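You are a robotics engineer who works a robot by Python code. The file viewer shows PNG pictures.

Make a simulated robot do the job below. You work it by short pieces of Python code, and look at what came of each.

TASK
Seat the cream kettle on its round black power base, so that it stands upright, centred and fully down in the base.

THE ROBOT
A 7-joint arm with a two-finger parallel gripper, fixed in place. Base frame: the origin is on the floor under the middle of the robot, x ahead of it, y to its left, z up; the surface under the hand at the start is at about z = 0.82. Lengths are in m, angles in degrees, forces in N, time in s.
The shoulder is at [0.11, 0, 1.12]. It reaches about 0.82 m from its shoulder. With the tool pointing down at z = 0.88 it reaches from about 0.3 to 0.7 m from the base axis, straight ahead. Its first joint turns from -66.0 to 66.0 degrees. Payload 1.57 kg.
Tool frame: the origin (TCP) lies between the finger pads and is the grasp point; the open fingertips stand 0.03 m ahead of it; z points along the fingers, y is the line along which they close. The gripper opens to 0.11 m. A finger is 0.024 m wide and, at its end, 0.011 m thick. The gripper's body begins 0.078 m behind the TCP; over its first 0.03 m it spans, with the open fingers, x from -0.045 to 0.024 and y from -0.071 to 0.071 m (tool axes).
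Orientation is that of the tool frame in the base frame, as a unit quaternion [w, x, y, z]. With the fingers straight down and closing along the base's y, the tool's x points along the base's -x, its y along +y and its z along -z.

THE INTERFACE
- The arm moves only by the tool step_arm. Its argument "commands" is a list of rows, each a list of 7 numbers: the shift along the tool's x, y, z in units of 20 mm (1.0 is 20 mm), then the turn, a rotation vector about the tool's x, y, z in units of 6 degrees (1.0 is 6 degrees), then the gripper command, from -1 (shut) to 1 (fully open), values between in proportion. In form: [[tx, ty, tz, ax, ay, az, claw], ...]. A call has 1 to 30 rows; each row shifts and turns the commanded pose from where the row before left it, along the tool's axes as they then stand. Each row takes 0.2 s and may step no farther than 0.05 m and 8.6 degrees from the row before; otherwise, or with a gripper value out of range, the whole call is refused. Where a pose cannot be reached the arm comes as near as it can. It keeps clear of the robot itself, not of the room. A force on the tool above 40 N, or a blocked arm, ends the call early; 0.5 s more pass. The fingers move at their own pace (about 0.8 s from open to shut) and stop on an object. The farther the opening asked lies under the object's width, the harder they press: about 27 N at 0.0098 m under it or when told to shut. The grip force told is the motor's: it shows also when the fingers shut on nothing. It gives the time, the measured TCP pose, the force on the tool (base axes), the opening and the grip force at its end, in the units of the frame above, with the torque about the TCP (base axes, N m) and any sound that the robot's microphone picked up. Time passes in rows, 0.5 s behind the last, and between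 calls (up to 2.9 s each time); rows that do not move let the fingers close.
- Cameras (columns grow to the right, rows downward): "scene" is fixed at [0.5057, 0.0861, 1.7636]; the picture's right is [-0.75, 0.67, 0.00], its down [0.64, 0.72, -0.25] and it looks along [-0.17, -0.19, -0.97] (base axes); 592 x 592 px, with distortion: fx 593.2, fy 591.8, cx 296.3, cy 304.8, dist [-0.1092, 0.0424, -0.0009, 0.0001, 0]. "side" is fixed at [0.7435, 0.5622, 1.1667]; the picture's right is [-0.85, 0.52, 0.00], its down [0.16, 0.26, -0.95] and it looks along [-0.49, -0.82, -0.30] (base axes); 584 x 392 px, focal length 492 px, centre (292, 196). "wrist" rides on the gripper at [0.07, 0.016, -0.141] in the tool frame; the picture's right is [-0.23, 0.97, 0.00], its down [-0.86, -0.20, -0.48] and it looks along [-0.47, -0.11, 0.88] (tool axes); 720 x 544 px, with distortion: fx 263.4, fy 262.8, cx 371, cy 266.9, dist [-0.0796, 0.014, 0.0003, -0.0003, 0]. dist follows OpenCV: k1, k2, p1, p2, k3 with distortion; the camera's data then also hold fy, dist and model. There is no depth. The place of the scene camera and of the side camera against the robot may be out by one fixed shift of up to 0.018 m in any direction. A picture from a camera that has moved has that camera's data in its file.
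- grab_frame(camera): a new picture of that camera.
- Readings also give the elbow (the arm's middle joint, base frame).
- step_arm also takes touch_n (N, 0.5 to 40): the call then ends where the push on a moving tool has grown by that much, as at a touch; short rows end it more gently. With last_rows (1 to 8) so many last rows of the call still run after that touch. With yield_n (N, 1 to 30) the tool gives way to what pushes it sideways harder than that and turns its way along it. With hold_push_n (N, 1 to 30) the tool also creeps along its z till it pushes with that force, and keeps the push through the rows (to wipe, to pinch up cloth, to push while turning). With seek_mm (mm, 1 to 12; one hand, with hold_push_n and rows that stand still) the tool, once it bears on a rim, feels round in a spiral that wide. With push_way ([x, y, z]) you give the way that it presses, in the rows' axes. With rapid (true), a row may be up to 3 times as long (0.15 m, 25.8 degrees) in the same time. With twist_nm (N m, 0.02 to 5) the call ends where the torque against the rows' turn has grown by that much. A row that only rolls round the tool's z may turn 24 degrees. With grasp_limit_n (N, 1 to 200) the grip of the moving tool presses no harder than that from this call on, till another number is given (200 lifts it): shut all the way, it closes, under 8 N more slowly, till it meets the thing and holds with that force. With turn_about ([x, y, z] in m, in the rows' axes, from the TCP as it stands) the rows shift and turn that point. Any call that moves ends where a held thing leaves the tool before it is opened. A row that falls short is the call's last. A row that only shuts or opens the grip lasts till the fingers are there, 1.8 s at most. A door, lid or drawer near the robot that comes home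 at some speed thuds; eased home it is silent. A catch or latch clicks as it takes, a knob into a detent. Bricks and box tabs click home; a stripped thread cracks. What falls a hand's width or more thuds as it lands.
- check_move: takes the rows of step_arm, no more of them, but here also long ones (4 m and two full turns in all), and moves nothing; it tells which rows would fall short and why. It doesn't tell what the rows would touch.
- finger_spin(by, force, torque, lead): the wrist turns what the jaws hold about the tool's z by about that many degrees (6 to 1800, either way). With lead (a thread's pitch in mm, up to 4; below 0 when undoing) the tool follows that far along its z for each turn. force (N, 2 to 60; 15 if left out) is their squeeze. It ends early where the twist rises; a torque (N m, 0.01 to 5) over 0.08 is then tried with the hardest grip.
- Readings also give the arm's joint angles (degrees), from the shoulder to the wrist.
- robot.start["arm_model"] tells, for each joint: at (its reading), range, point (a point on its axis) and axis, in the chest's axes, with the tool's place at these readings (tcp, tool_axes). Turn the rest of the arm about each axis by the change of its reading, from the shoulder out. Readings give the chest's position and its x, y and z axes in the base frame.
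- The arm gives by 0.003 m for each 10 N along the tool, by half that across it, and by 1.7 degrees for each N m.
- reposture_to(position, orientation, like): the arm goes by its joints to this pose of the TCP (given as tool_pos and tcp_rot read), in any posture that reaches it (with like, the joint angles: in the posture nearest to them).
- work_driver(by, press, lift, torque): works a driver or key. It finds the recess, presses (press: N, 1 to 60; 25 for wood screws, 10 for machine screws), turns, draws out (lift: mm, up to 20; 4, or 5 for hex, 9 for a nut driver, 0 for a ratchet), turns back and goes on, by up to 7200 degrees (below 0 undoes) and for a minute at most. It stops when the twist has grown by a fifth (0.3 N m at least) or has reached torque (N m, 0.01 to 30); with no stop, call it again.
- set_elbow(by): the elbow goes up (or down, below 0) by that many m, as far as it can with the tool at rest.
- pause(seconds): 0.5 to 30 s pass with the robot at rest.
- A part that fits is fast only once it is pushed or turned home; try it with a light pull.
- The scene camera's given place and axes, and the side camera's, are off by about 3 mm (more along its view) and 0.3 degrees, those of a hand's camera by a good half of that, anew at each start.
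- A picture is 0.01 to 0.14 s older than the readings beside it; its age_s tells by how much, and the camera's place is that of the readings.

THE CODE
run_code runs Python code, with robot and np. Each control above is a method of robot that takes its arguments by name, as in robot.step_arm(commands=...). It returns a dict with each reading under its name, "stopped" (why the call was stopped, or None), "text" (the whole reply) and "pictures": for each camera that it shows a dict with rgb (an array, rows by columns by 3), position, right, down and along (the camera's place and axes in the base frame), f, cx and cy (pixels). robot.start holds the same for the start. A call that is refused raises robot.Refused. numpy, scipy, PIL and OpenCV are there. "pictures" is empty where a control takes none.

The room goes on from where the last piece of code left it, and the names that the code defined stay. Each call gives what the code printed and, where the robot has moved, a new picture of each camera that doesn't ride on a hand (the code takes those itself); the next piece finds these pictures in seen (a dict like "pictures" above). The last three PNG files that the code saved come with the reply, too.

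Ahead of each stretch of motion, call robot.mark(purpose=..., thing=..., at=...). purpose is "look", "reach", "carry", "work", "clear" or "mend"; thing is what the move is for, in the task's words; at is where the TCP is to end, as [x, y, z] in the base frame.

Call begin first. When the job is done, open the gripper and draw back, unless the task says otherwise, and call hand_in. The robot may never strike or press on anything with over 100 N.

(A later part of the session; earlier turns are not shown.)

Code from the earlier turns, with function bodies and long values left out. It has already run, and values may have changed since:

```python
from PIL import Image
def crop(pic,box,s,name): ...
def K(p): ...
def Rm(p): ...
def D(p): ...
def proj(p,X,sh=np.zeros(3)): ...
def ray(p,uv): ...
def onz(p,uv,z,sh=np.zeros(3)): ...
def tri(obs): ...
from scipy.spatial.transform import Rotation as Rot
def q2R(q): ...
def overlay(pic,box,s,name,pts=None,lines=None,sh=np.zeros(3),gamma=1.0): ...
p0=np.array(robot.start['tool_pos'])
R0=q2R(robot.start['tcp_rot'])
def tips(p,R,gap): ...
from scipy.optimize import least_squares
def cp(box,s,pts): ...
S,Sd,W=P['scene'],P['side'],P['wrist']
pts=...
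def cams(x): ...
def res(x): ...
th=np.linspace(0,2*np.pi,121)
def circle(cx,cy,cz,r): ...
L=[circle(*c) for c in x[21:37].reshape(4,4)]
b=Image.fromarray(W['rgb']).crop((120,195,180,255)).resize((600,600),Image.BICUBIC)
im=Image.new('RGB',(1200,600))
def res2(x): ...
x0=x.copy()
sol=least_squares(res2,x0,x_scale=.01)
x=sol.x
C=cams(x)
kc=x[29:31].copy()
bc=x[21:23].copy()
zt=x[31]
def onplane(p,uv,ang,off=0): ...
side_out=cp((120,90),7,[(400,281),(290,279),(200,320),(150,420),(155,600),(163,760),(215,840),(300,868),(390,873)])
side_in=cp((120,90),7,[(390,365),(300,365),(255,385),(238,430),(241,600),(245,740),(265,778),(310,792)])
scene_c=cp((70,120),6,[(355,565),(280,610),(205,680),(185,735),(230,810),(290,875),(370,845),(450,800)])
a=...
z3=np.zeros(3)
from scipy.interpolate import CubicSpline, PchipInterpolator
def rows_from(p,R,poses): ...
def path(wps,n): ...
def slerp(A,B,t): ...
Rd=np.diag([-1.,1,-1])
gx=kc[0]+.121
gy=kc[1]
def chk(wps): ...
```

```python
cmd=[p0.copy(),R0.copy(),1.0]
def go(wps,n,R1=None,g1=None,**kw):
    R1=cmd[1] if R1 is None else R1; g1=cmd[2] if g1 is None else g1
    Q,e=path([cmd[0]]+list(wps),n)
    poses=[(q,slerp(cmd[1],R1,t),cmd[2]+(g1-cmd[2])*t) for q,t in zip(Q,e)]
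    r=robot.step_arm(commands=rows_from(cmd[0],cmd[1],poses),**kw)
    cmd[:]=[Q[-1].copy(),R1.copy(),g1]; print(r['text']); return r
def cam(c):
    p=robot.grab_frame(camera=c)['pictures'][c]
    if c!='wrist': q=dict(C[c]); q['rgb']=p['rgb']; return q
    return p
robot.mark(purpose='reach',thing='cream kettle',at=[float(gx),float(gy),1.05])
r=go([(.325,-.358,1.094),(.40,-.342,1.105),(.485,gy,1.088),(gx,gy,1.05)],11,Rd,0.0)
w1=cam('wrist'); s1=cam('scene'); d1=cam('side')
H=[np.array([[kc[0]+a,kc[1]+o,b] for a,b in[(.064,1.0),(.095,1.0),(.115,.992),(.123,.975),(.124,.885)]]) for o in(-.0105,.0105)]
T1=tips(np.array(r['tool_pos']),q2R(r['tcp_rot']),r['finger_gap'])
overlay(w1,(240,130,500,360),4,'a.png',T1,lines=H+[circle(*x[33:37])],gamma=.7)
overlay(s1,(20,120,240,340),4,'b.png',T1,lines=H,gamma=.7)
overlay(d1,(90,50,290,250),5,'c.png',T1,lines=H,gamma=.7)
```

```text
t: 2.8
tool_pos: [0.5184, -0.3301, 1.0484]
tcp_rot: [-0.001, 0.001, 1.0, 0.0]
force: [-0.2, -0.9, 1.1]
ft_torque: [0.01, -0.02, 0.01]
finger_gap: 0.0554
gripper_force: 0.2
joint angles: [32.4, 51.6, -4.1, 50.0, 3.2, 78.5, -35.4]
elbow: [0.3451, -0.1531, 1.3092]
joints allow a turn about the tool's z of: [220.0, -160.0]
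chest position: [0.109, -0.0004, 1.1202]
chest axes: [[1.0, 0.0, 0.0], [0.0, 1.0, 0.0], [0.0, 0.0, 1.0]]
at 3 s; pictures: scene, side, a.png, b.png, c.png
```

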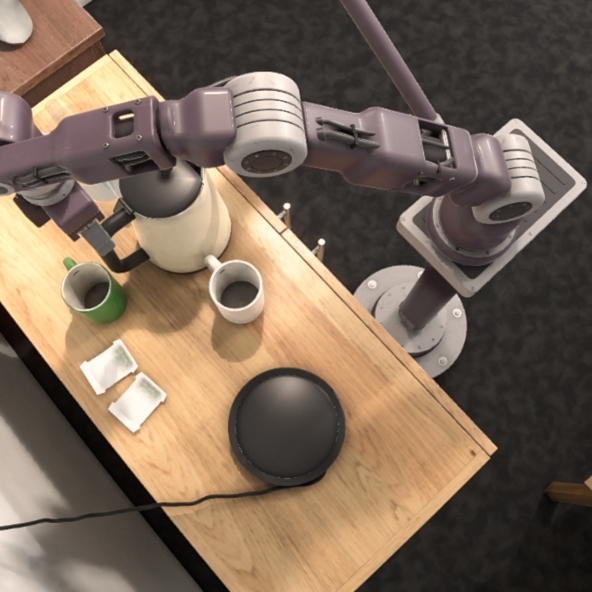

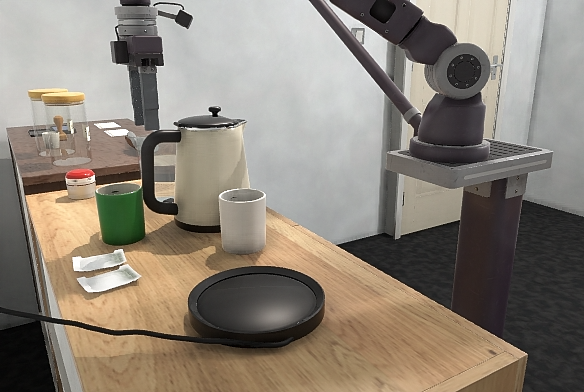

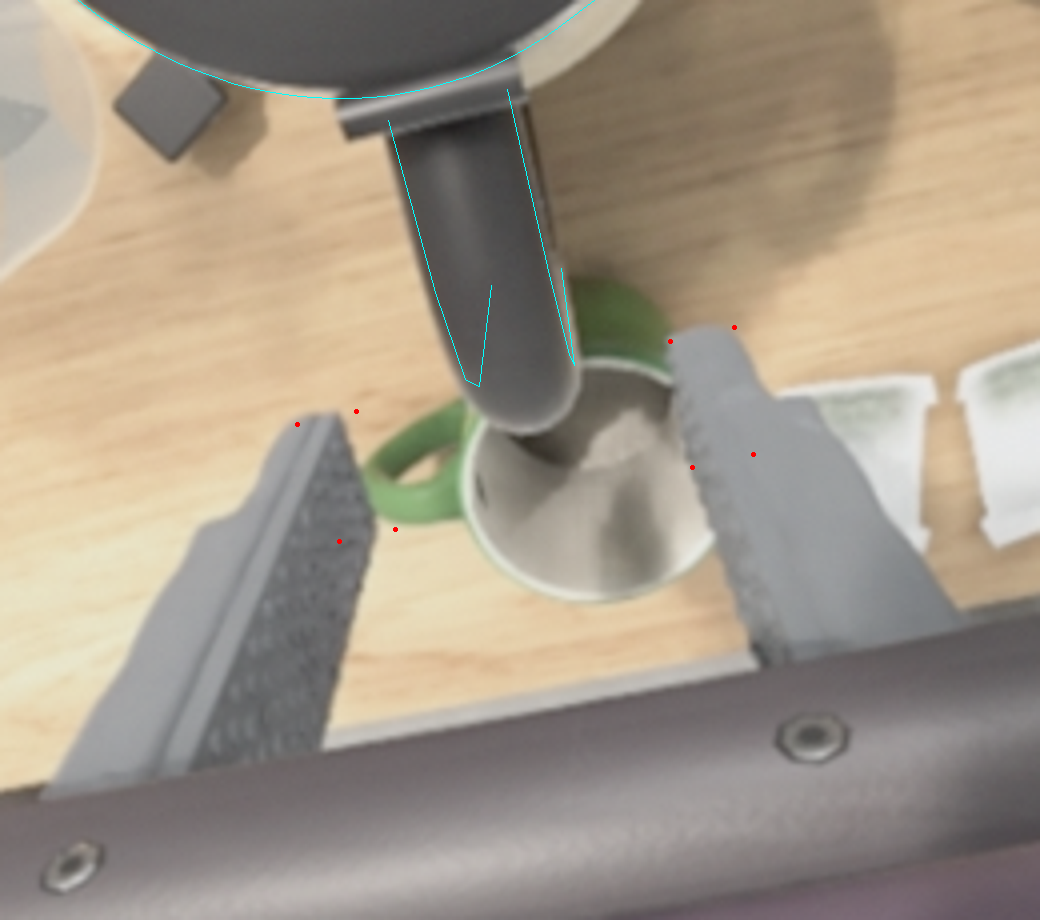

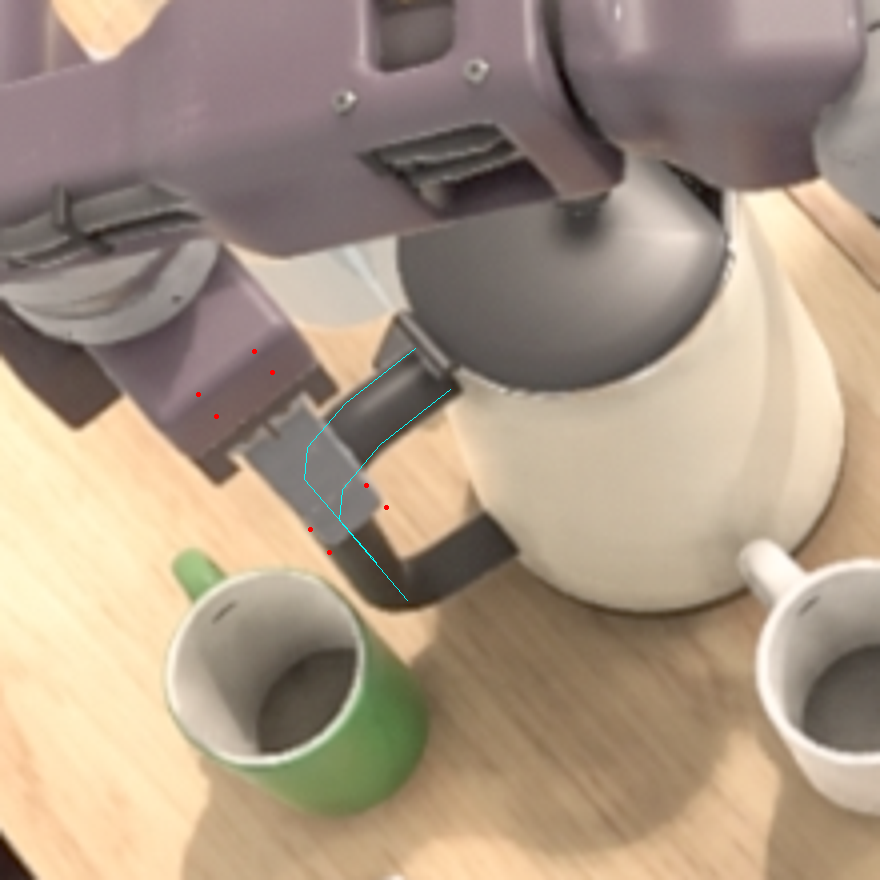

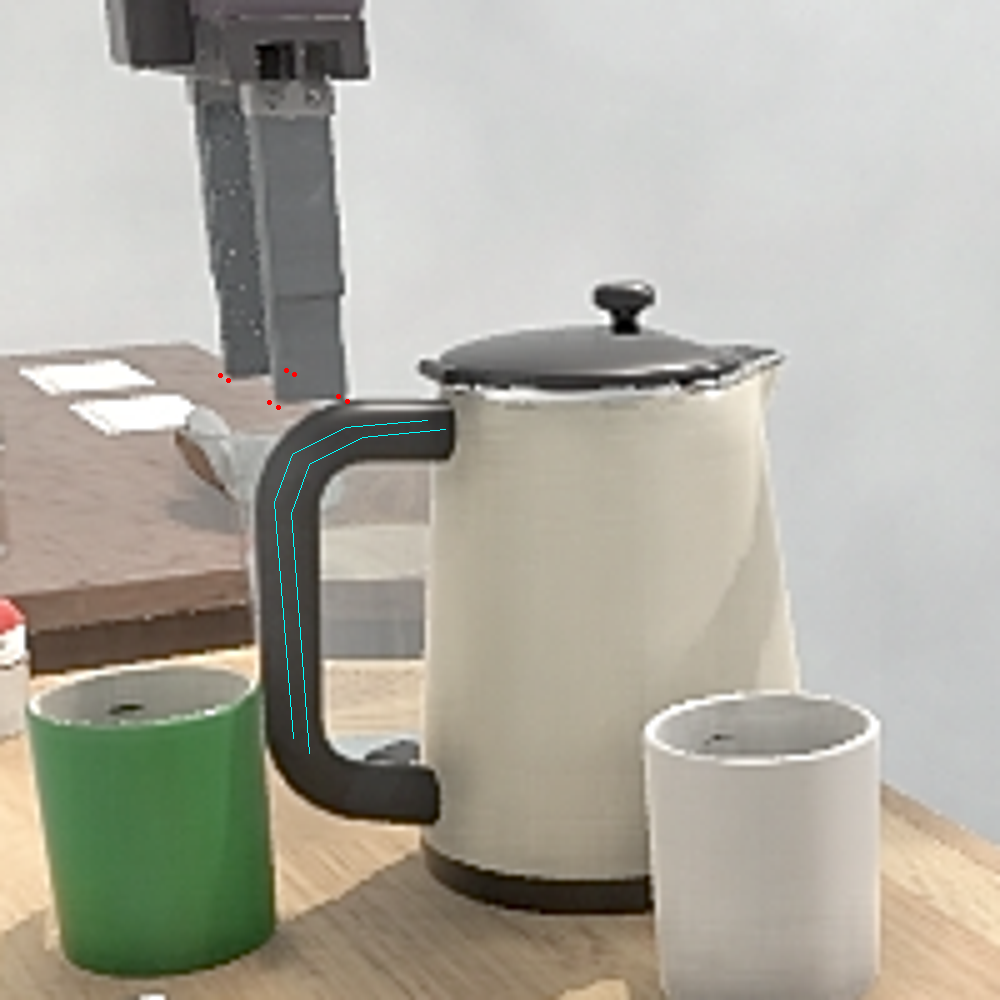

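```python
G=np.array([kc[0]+.1225,-.3312,.945])
robot.mark(purpose='reach',thing='cream kettle',at=G.tolist())
r=go([G],7,Rd,-0.2)
if not r['stopped']:
    r=robot.step_arm(commands=[[0,0,0,0,0,0,-1]]); cmd[2]=-1; print(r['text'])
rg=r
w2=cam('wrist'); s2=cam('scene'); d2=cam('side')
overlay(w2,(120,0,620,400),2,'a.png',lines=H+[circle(*x[33:37])],gamma=.7)
overlay(d2,(90,50,290,250),5,'c.png',lines=H+[circle(*x[33:37]),circle(*x[29:33])],gamma=.7)
```

```text
t: 4.8
tool_pos: [0.5207, -0.3314, 0.9432]
tcp_rot: [-0.002, 0.001, 1.0, 0.001]
force: [-0.2, 0.8, 1.2]
ft_torque: [0.01, -0.02, 0.0]
finger_gap: 0.0433
gripper_force: 0.0
joint angles: [31.7, 58.8, -4.8, 59.8, 4.6, 61.9, -36.3]
elbow: [0.3664, -0.1596, 1.2701]
joints allow a turn about the tool's z of: [230.0, -170.0]
chest position: [0.109, -0.0004, 1.1202]
chest axes: [[1.0, 0.0, 0.0], [0.0, 1.0, 0.0], [0.0, 0.0, 1.0]]
t: 5.7
tool_pos: [0.5207, -0.3314, 0.9431]
tcp_rot: [-0.002, 0.001, 1.0, 0.001]
force: [-0.1, 0.1, 0.9]
mean force: [-0.03, 0.08, -0.02]
ft_torque: [-0.02, 0.01, -0.01]
finger_gap: 0.024
gripper_force: 27.0
joint angles: [31.7, 58.7, -4.8, 59.8, 4.6, 61.8, -36.3]
elbow: [0.3664, -0.1596, 1.2701]
joints allow a turn about the tool's z of: [230.0, -170.0]
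chest position: [0.109, -0.0004, 1.1202]
chest axes: [[1.0, 0.0, 0.0], [0.0, 1.0, 0.0], [0.0, 0.0, 1.0]]
at 6 s; pictures: scene, side, a.png, c.png
```

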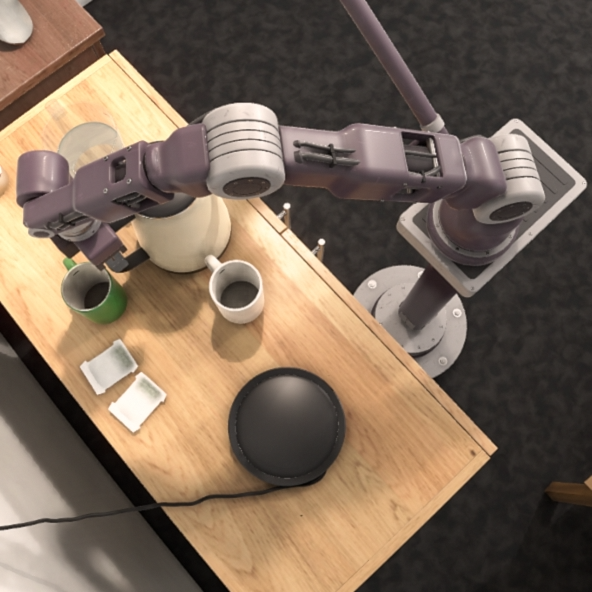

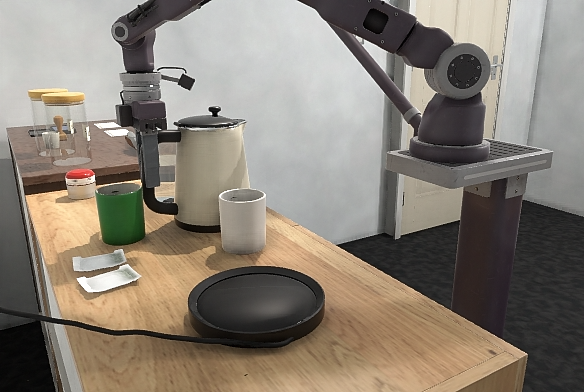

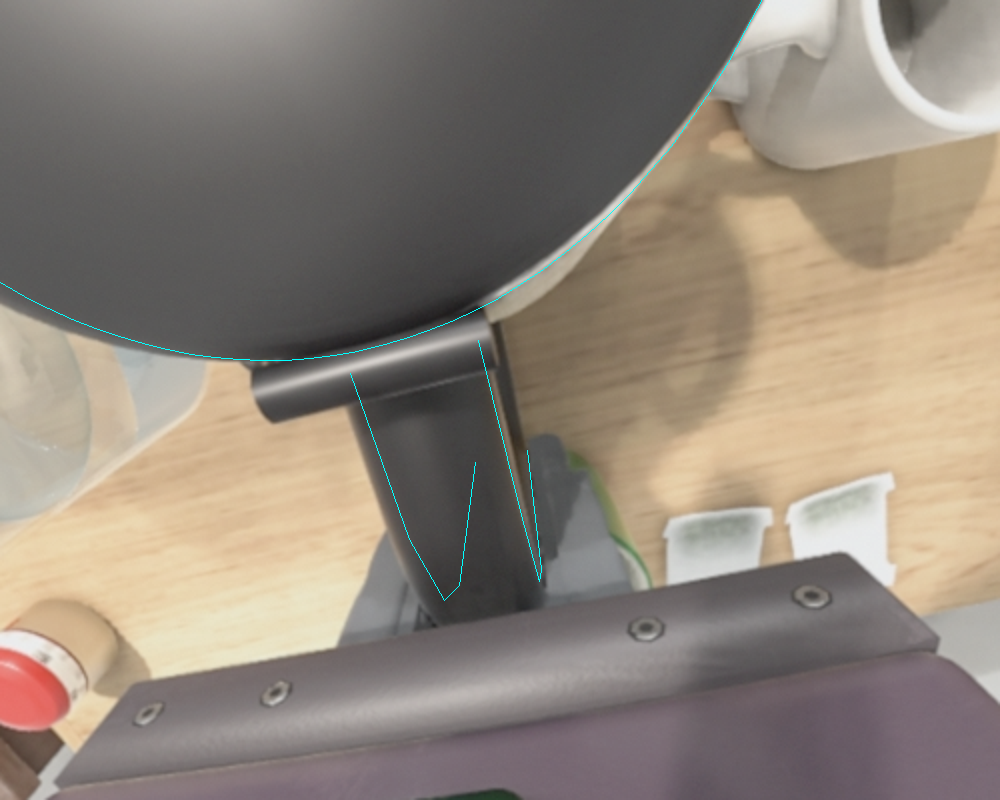

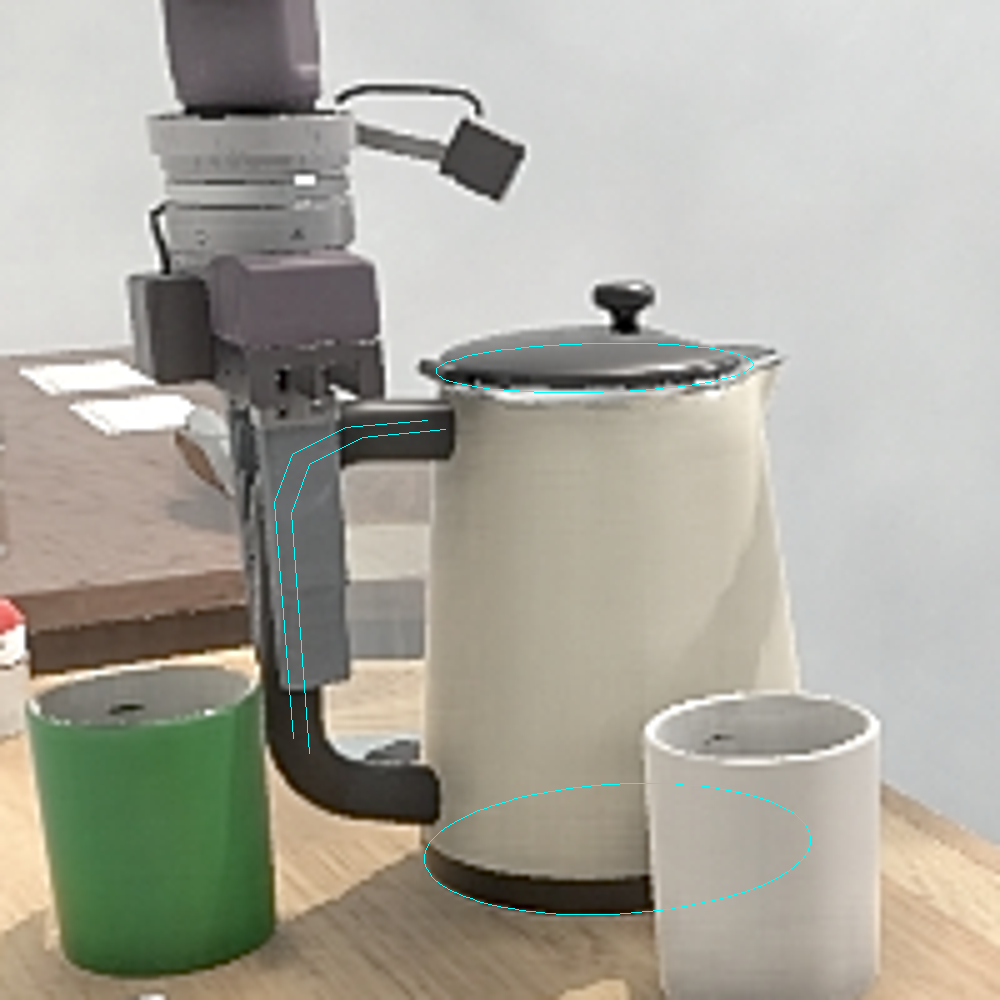

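```python
pg=np.array(rg['tool_pos']);Rg=q2R(rg['tcp_rot'])
dest=G+np.r_[bc-kc,0.012]
robot.mark(purpose='carry',thing='cream kettle',at=dest.tolist())
r=go([G+[-.005,0,.03]],5)
def held(L,r):
    return (L-pg)@Rg@q2R(r['tcp_rot']).T+np.array(r['tool_pos'])
KL=H+[circle(*x[33:37]),circle(*x[29:33])]
w3=cam('wrist'); d3=cam('side')
overlay(w3,(120,0,620,400),2,'a.png',lines=[held(l,r) for l in KL[:3]],gamma=.7)
overlay(d3,(90,50,290,250),5,'c.png',lines=[held(l,r) for l in KL],gamma=.7)
```

```text
t: 8.3
tool_pos: [0.5163, -0.3317, 0.9732]
tcp_rot: [0.003, 0.002, 1.0, 0.001]
force: [-1.4, 0.6, -11.2]
ft_torque: [-0.01, -0.39, -0.02]
finger_gap: 0.0241
gripper_force: 27.1
joint angles: [32.3, 55.2, -4.6, 60.2, 4.6, 64.5, -36.7]
elbow: [0.3521, -0.1583, 1.2908]
joints allow a turn about the tool's z of: [230.0, -170.0]
chest position: [0.1091, -0.0005, 1.1202]
chest axes: [[1.0, 0.0, -0.0001], [0.0, 1.0, 0.0001], [0.0001, -0.0001, 1.0]]
at 9 s; pictures: scene, side, a.png, c.png
```

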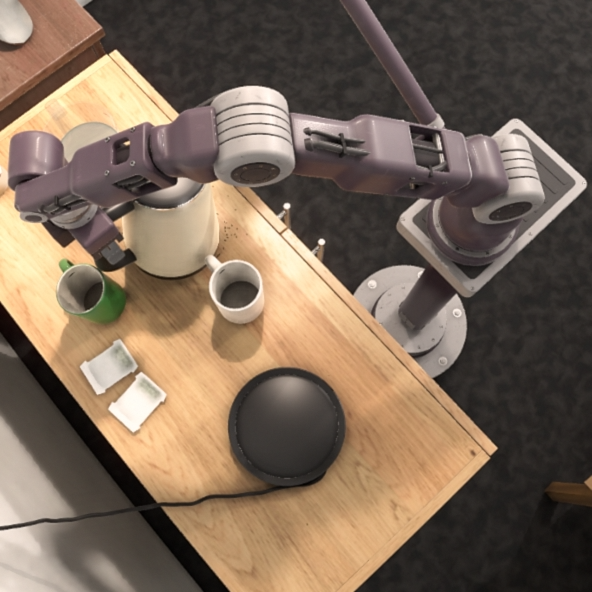

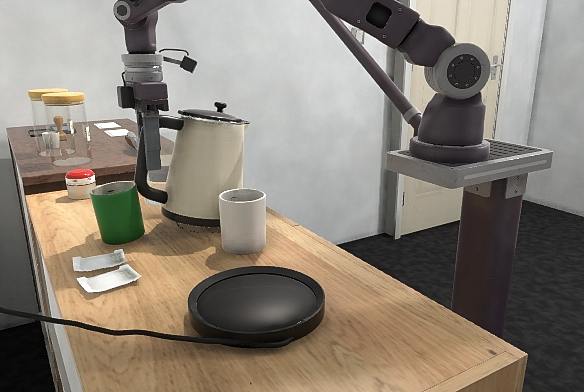

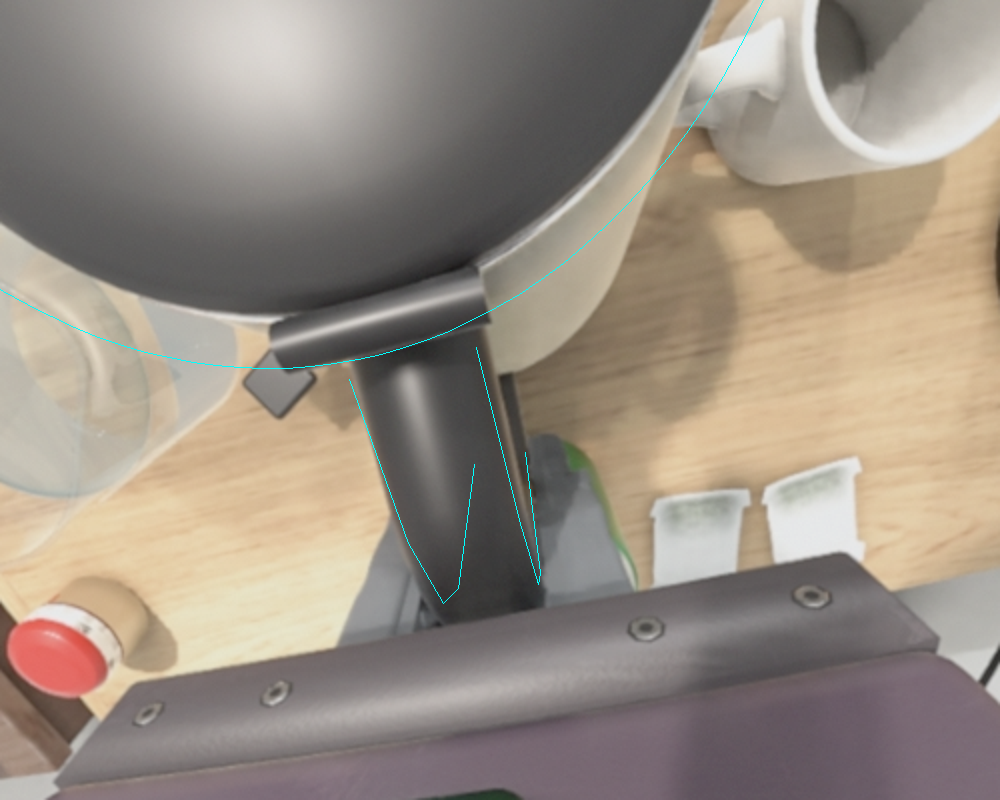

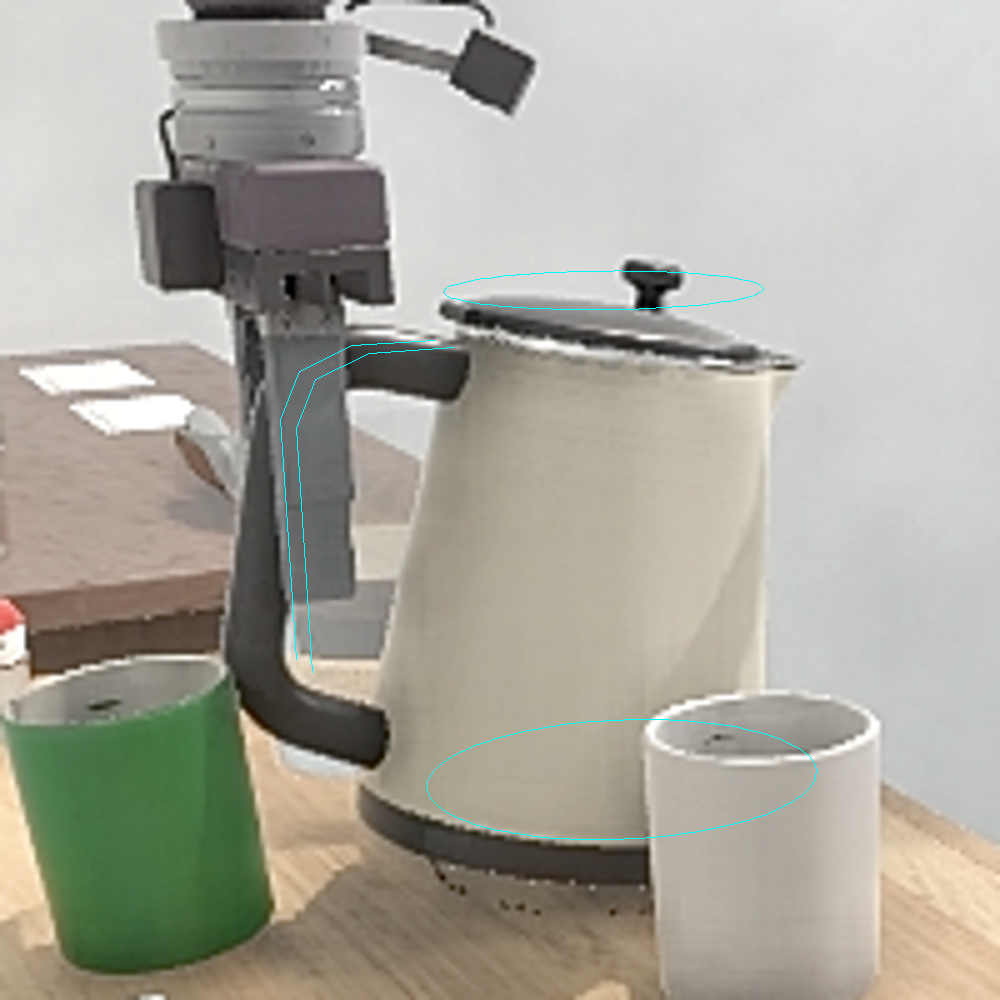

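```python
s3=cam('scene')
def kpose(v):
    Rk=Rot.from_rotvec([0,v[3],0]).as_matrix(); return lambda L:(np.atleast_2d(L)-np.r_[kc,zt])@Rk.T+v[:3]
def curve_res(p,L,uv):
    L=proj(p,L); o=[]
    for q in uv:
        k=np.argmin((((L[:-1]+L[1:])/2-q)**2).sum(1)); t=L[k+1]-L[k]; t/=np.linalg.norm(t); e=q-L[k]; o.append(t[0]*e[1]-t[1]*e[0])
    return o
knob,spout=x[37:40],x[40:43]
hg=onplane(C['side'],cp((90,50),5,[(424,366)]),0,-.012)[0]; hinge=np.array([kc[0]+hg[0],kc[1]-.012,hg[1]]); print('hinge',hg)
def f(v):
    F=kpose(v)
    return np.r_[(proj(d3,F(np.array([knob,spout,hinge])))-cp((90,50),5,[(653,264),(803,364),(444,306)])).ravel(),curve_res(d3,F(circle(*x[29:33])),cp((90,50),5,[(362,822),(420,855),(500,874),(600,884)])),(v[1]-kc[1])/.001]
so=least_squares(f,np.r_[kc+[.03,0],zt+.015,-.2]); v=so.x; print(v,np.degrees(v[3]),so.cost)
F=kpose(v)
print('front edge',F([kc[0]-.077,kc[1],zt]),'com',F([kc[0]+.005,kc[1],zt+.07]))
for z in (1.0,.98,.96,.94,.92):
    q=np.array([[kc[0]+.122,kc[1],z]]); print(z,F(q)-held(q,r))
overlay(d3,(80,80,280,260),5,'a.png',lines=[F(l) for l in KL],gamma=.7)
overlay(s3,(40,150,280,340),4,'b.png',lines=[F(l) for l in KL],gamma=.7)
overlay(w3,(260,150,460,340),5,'c.png',gamma=.5)
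```

```text
hinge [0.0634 1.02  ]
[ 0.4265 -0.3309  0.8359 -0.185 ] -10.59692757694509 0.8957863688057122
front edge [[ 0.3508 -0.3309  0.8217]] com [[ 0.4185 -0.3309  0.9056]]
1.0 [[-0.0019  0.0003  0.0025]]
0.98 [[0.0016 0.0003 0.0028]]
0.96 [[0.005  0.0003 0.0032]]
0.94 [[0.0085 0.0003 0.0035]]
0.92 [[0.012  0.0003 0.0038]]
at 12 s; pictures: a.png, b.png, c.png
```

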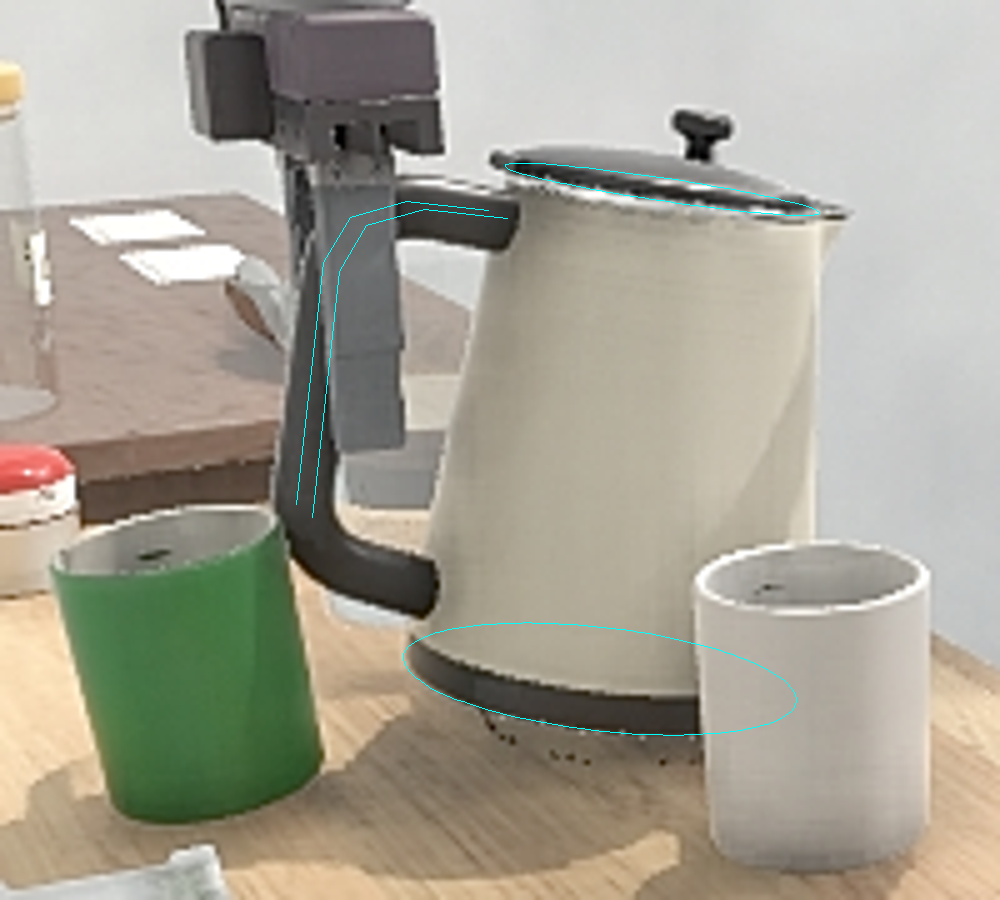

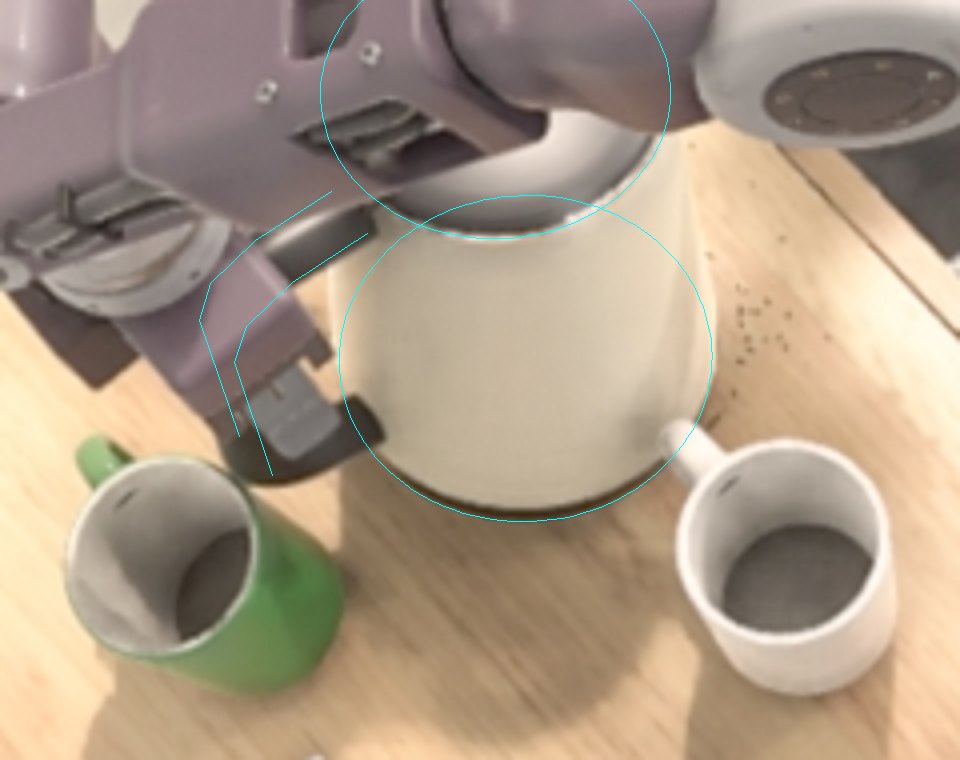

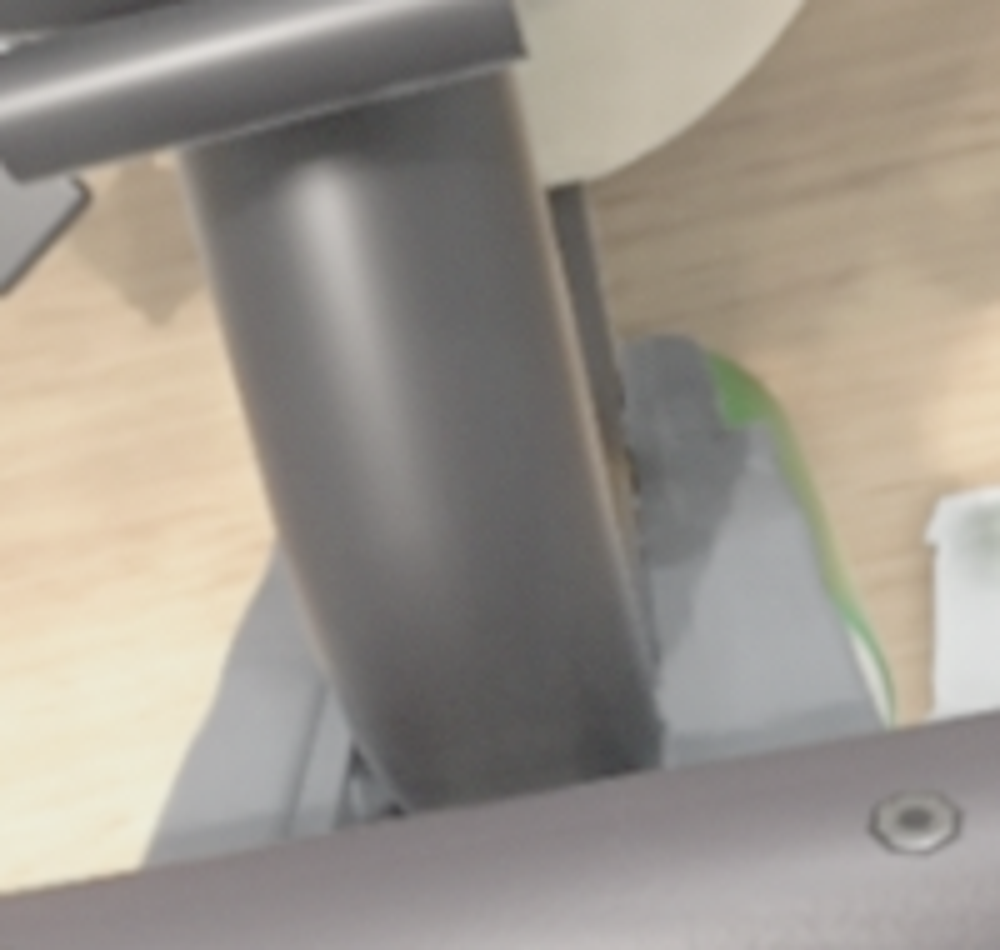

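```python
r=robot.pause(seconds=1.0); print(r['text'])
s4=cam('scene'); d4=cam('side'); w4=cam('wrist')
overlay(d4,(80,80,280,260),5,'a.png',gamma=.8)
overlay(s4,(40,150,280,340),4,'b.png',gamma=.8)
overlay(w4,(0,0,720,544),1,'c.png',gamma=.8)
```

```text
t: 16.2
tool_pos: [0.5159, -0.3321, 0.973]
tcp_rot: [0.003, 0.001, 1.0, 0.0]
force: [-1.9, -0.5, -10.1]
mean force: [-2.27, 0.3, -10.19]
ft_torque: [0.01, -0.41, 0.01]
finger_gap: 0.024
gripper_force: 27.4
joint angles: [32.3, 55.1, -4.6, 60.2, 4.6, 64.6, -36.7]
elbow: [0.3555, -0.1578, 1.287]
chest position: [0.1091, -0.0005, 1.1202]
chest axes: [[1.0, 0.0, -0.0001], [0.0, 1.0, 0.0001], [0.0001, -0.0001, 1.0]]
at 17 s; pictures: scene, side, a.png, b.png, c.png
```

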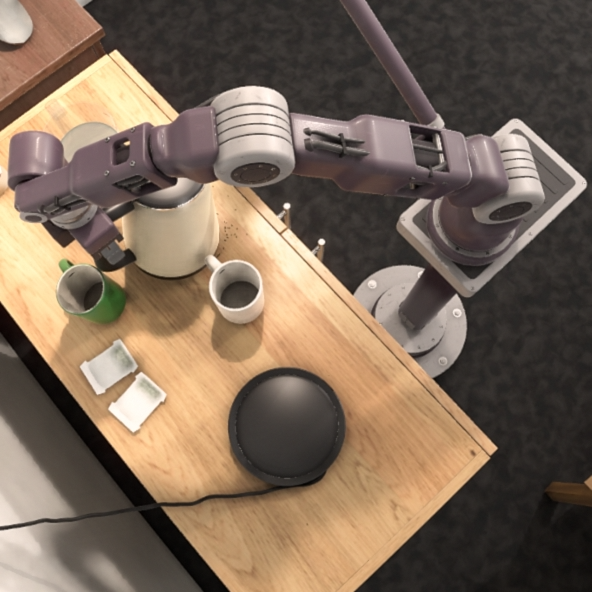

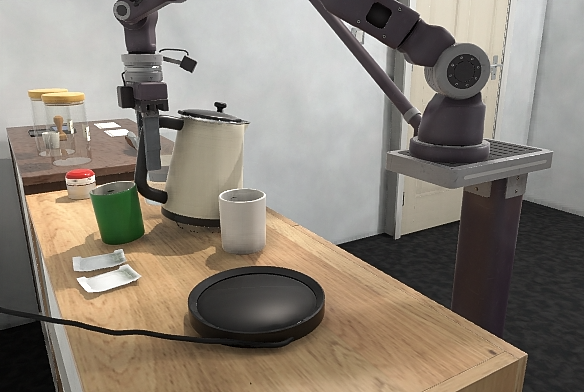

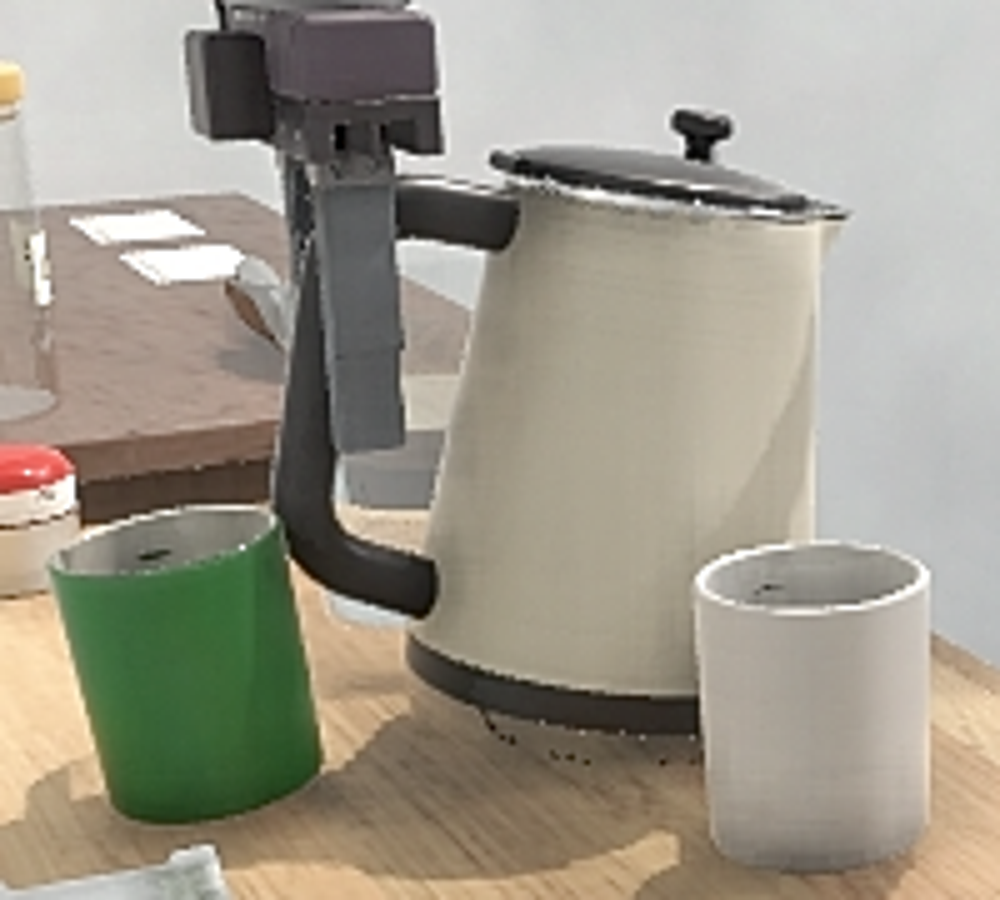

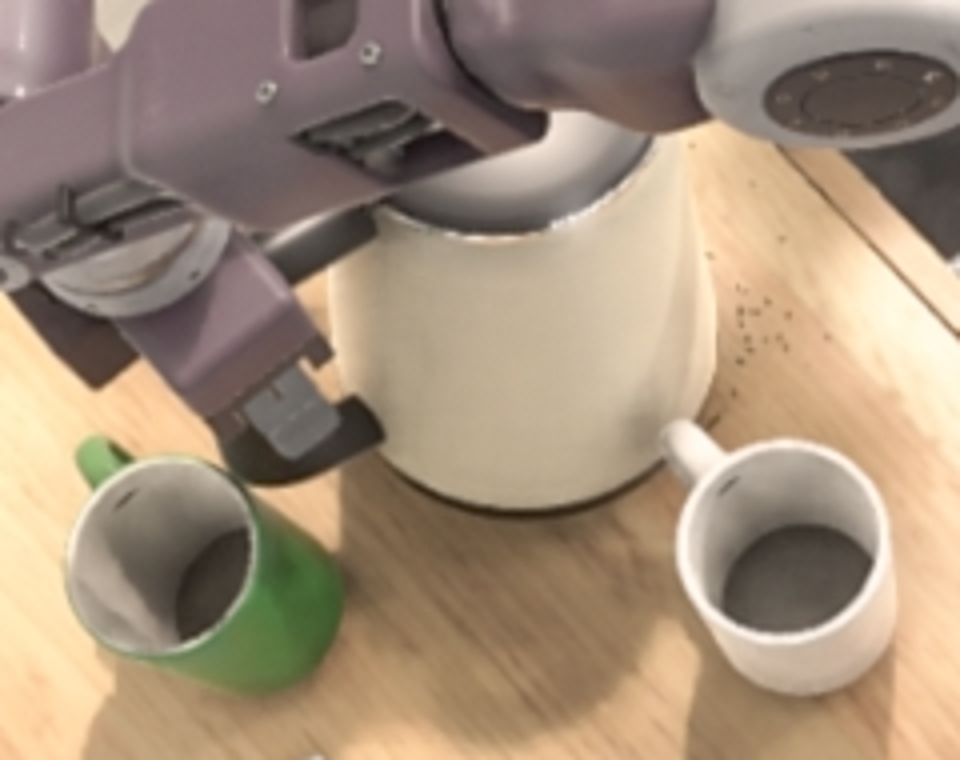

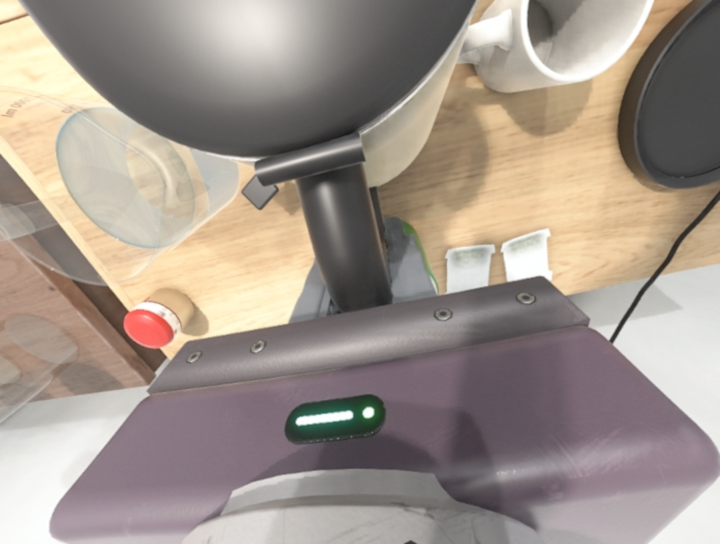

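```python
B=G+[-.010,0,0]
robot.mark(purpose='mend',thing='cream kettle',at=B.tolist())
r=go([G+[-.009,0,.017],B],8)
s5=cam('scene'); d5=cam('side'); w5=cam('wrist'); r5=r
KH=[held(l,r) for l in KL]
mugs=[circle(.5785,-.3225,.9154,.038),circle(.4084,-.1727,.9158,.039)]
overlay(d5,(80,80,280,260),5,'a.png',lines=KH+mugs,gamma=.7)
overlay(s5,(40,150,280,340),4,'b.png',lines=KH+mugs,gamma=.7)
overlay(w5,(0,0,600,400),2,'c.png',lines=KH[:3],gamma=.8)
```

```text
t: 19.2
tool_pos: [0.5124, -0.3303, 0.9466]
tcp_rot: [-0.003, -0.001, 1.0, -0.002]
force: [5.5, -0.4, -0.5]
ft_torque: [0.0, 0.36, 0.03]
finger_gap: 0.0241
gripper_force: 26.9
joint angles: [31.8, 57.0, -5.1, 62.9, 4.5, 60.6, -36.9]
elbow: [0.3595, -0.158, 1.2811]
joints allow a turn about the tool's z of: [230.0, -170.0]
chest position: [0.1091, -0.0004, 1.1202]
chest axes: [[1.0, 0.0, -0.0001], [0.0, 1.0, 0.0], [0.0001, 0.0, 1.0]]
at 20 s; pictures: scene, side, a.png, b.png, c.png
```

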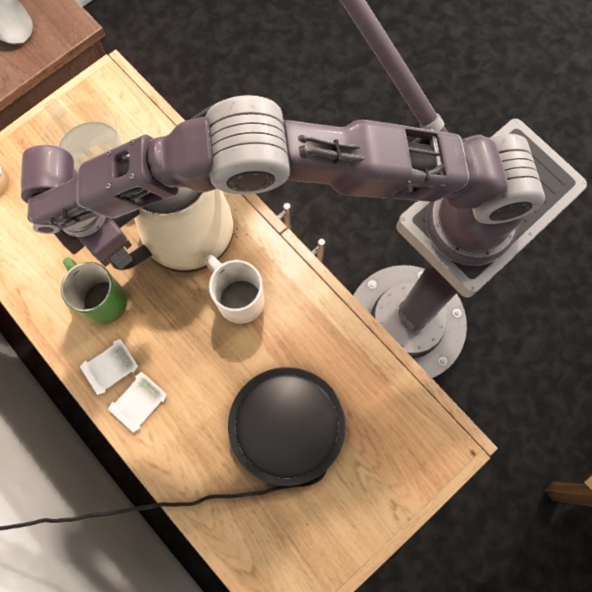

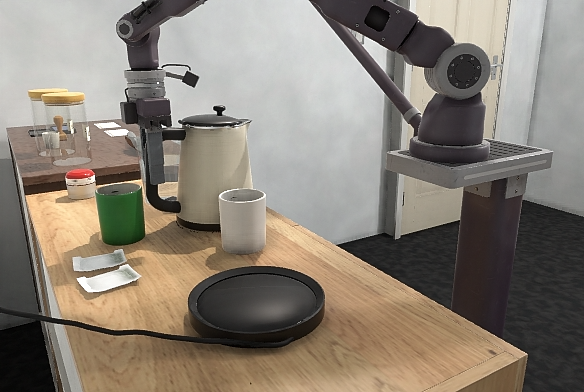

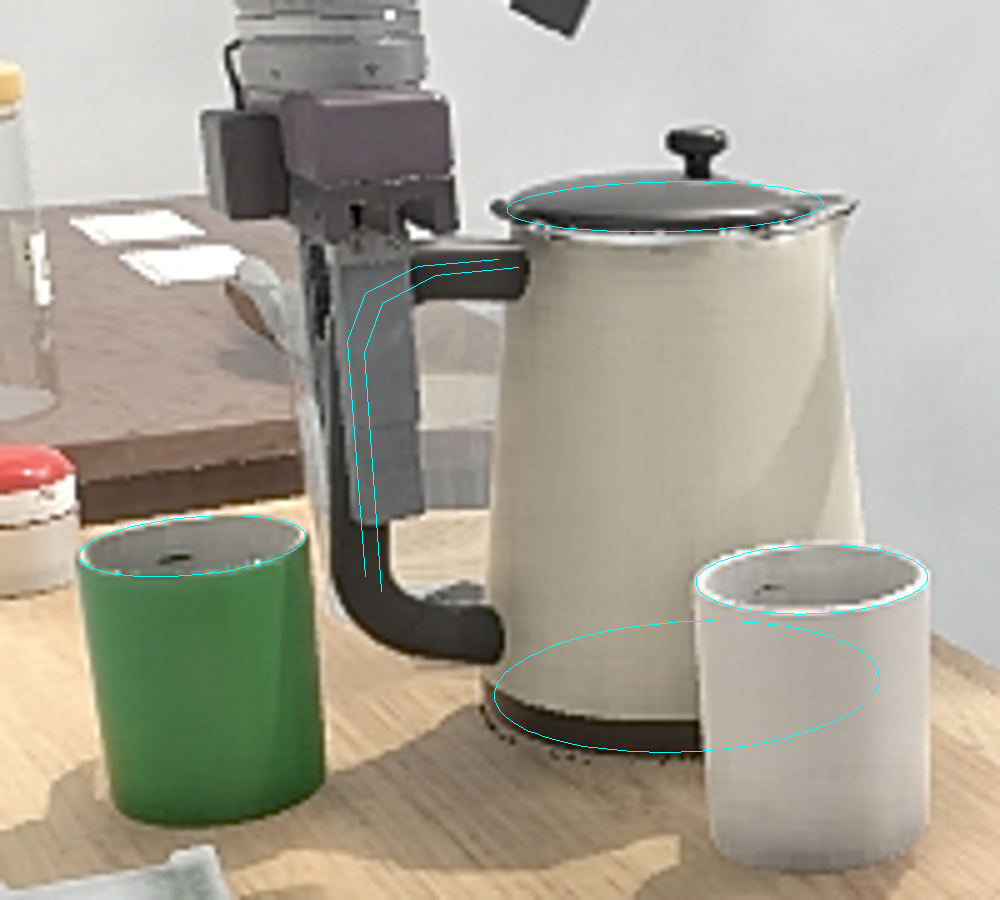

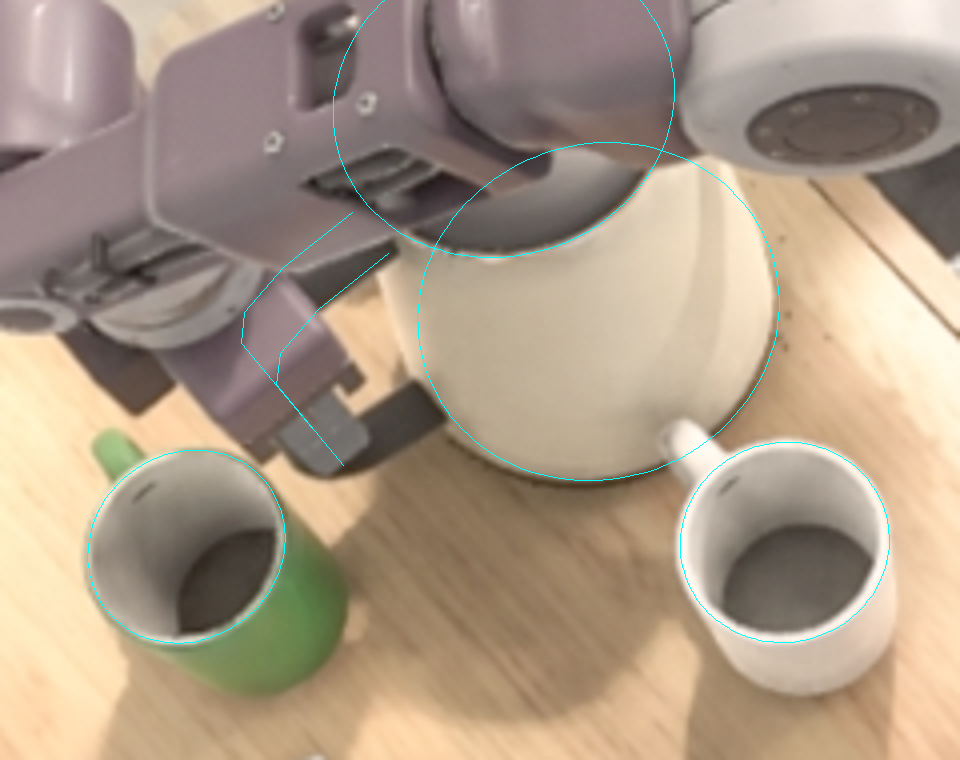

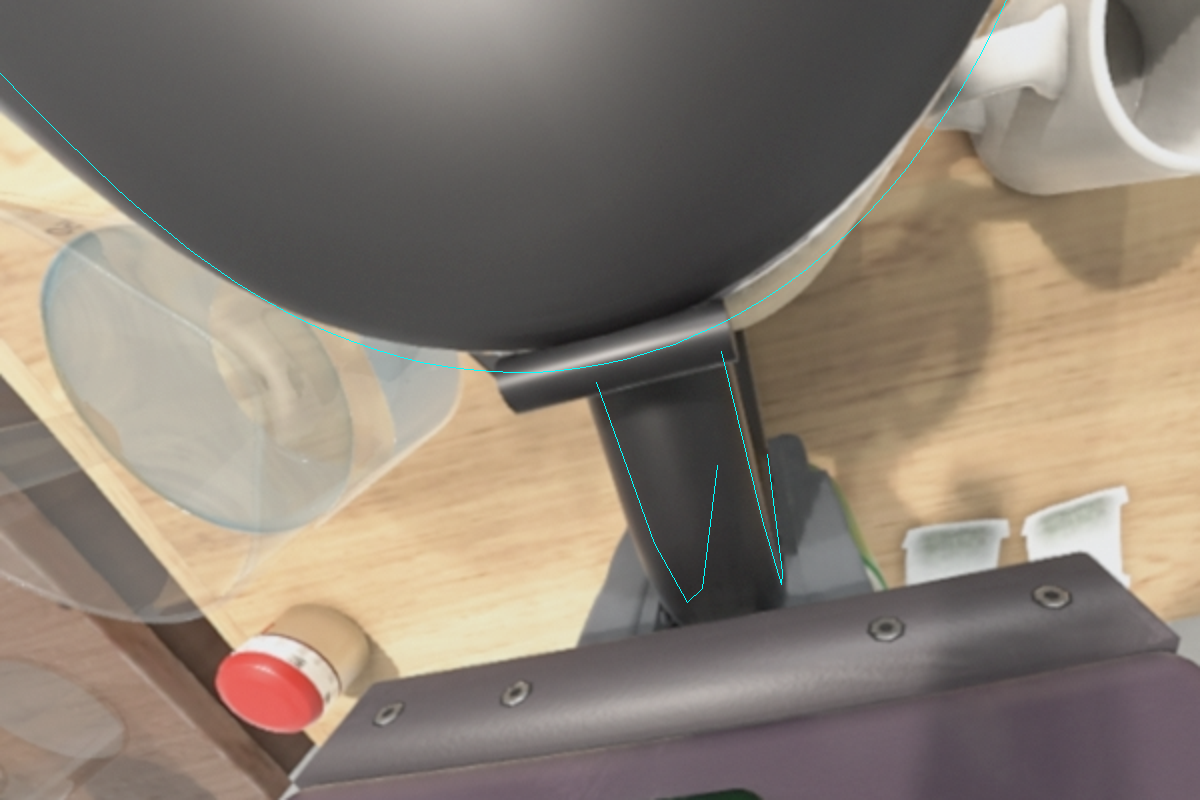

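```python
def f(v):
    F=kpose(v)
    return np.r_[(proj(d5,F(np.array([knob,spout,hinge])))-cp((80,80),5,[(697,134),(858,202),(495,205)])).ravel(),curve_res(d5,F(circle(*x[29:33])),cp((80,80),5,[(487,708),(540,740),(620,754),(690,755)])),curve_res(s5,F(circle(*x[29:33])),cp((40,150),4,[(450,432),(520,474),(585,485),(650,475),(740,408),(777,320)])),
      np.array(curve_res(w5,F(circle(*x[33:37])),cp((0,0),2,[(0,103),(130,220),(300,320),(450,350),(780,268),(920,125)])))/3]
so=least_squares(f,np.r_[kc-[.005,0],zt,-.02]); v=so.x; print(v,np.degrees(v[3]),so.cost)
# wall radius from the silhouette in the first side picture
o=np.array(C['side']['position'])
for uv in cp((120,90),7,[(400,375),(394,450),(390,550),(385,650),(381,750),(866,400),(883,520),(906,670)]):
    d=ray(C['side'],uv)[0]; t=((kc-o[:2])@d[:2])/(d[:2]@d[:2]); X=o+t*d; print(round(X[2],3),round(np.linalg.norm(X[:2]-kc),4))
def fitc(obs,c0):
    so=least_squares(lambda c:np.concatenate([curve_res(p,circle(*c),uv) for p,uv in obs]),c0,x_scale=.01); return so.x,so.cost
jw=fitc([(C['scene'],cp((40,100),4,[(68,215),(110,125),(195,87),(280,105),(310,140),(85,265)])),(w5,cp((0,0),2,[(42,305),(70,240),(70,400),(180,500),(280,533),(340,490),(352,430)]))],[.43,-.52,.92,.05]); print('jug water',jw)
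jr=fitc([(C['scene'],cp((40,100),4,[(3,160),(20,85),(295,75)])),(w5,cp((0,0),2,[(0,570),(80,610),(160,622),(225,600),(255,540),(260,450),(170,315),(0,215)]))],[.43,-.52,.97,.055]); print('jug rim',jr)
overlay(C['scene'],(20,70,180,230),6,'a.png',lines=[circle(*jw[0]),circle(*jr[0])],gamma=2.5)
overlay(w1,(0,0,420,320),3,'b.png',lines=[circle(*jw[0]),circle(*jr[0])],gamma=1.5)
overlay(d5,(120,100,200,200),10,'c.png',gamma=.6)
```

```text
[ 0.3942 -0.3319  0.8257 -0.0264] -1.5107990543673513 11.68286514488556
0.98 0.0623
0.959 0.0653
0.931 0.0682
0.903 0.0715
0.874 0.0745
0.969 0.064
0.935 0.0678
0.891 0.0732
jug water (array([ 0.4363, -0.5041,  0.9195,  0.0533]), np.float64(16.019583110334423))
jug rim (array([ 0.4373, -0.5094,  0.9642,  0.0606]), np.float64(44.62161884668758))
at 20 s; pictures: a.png, b.png, c.png
```

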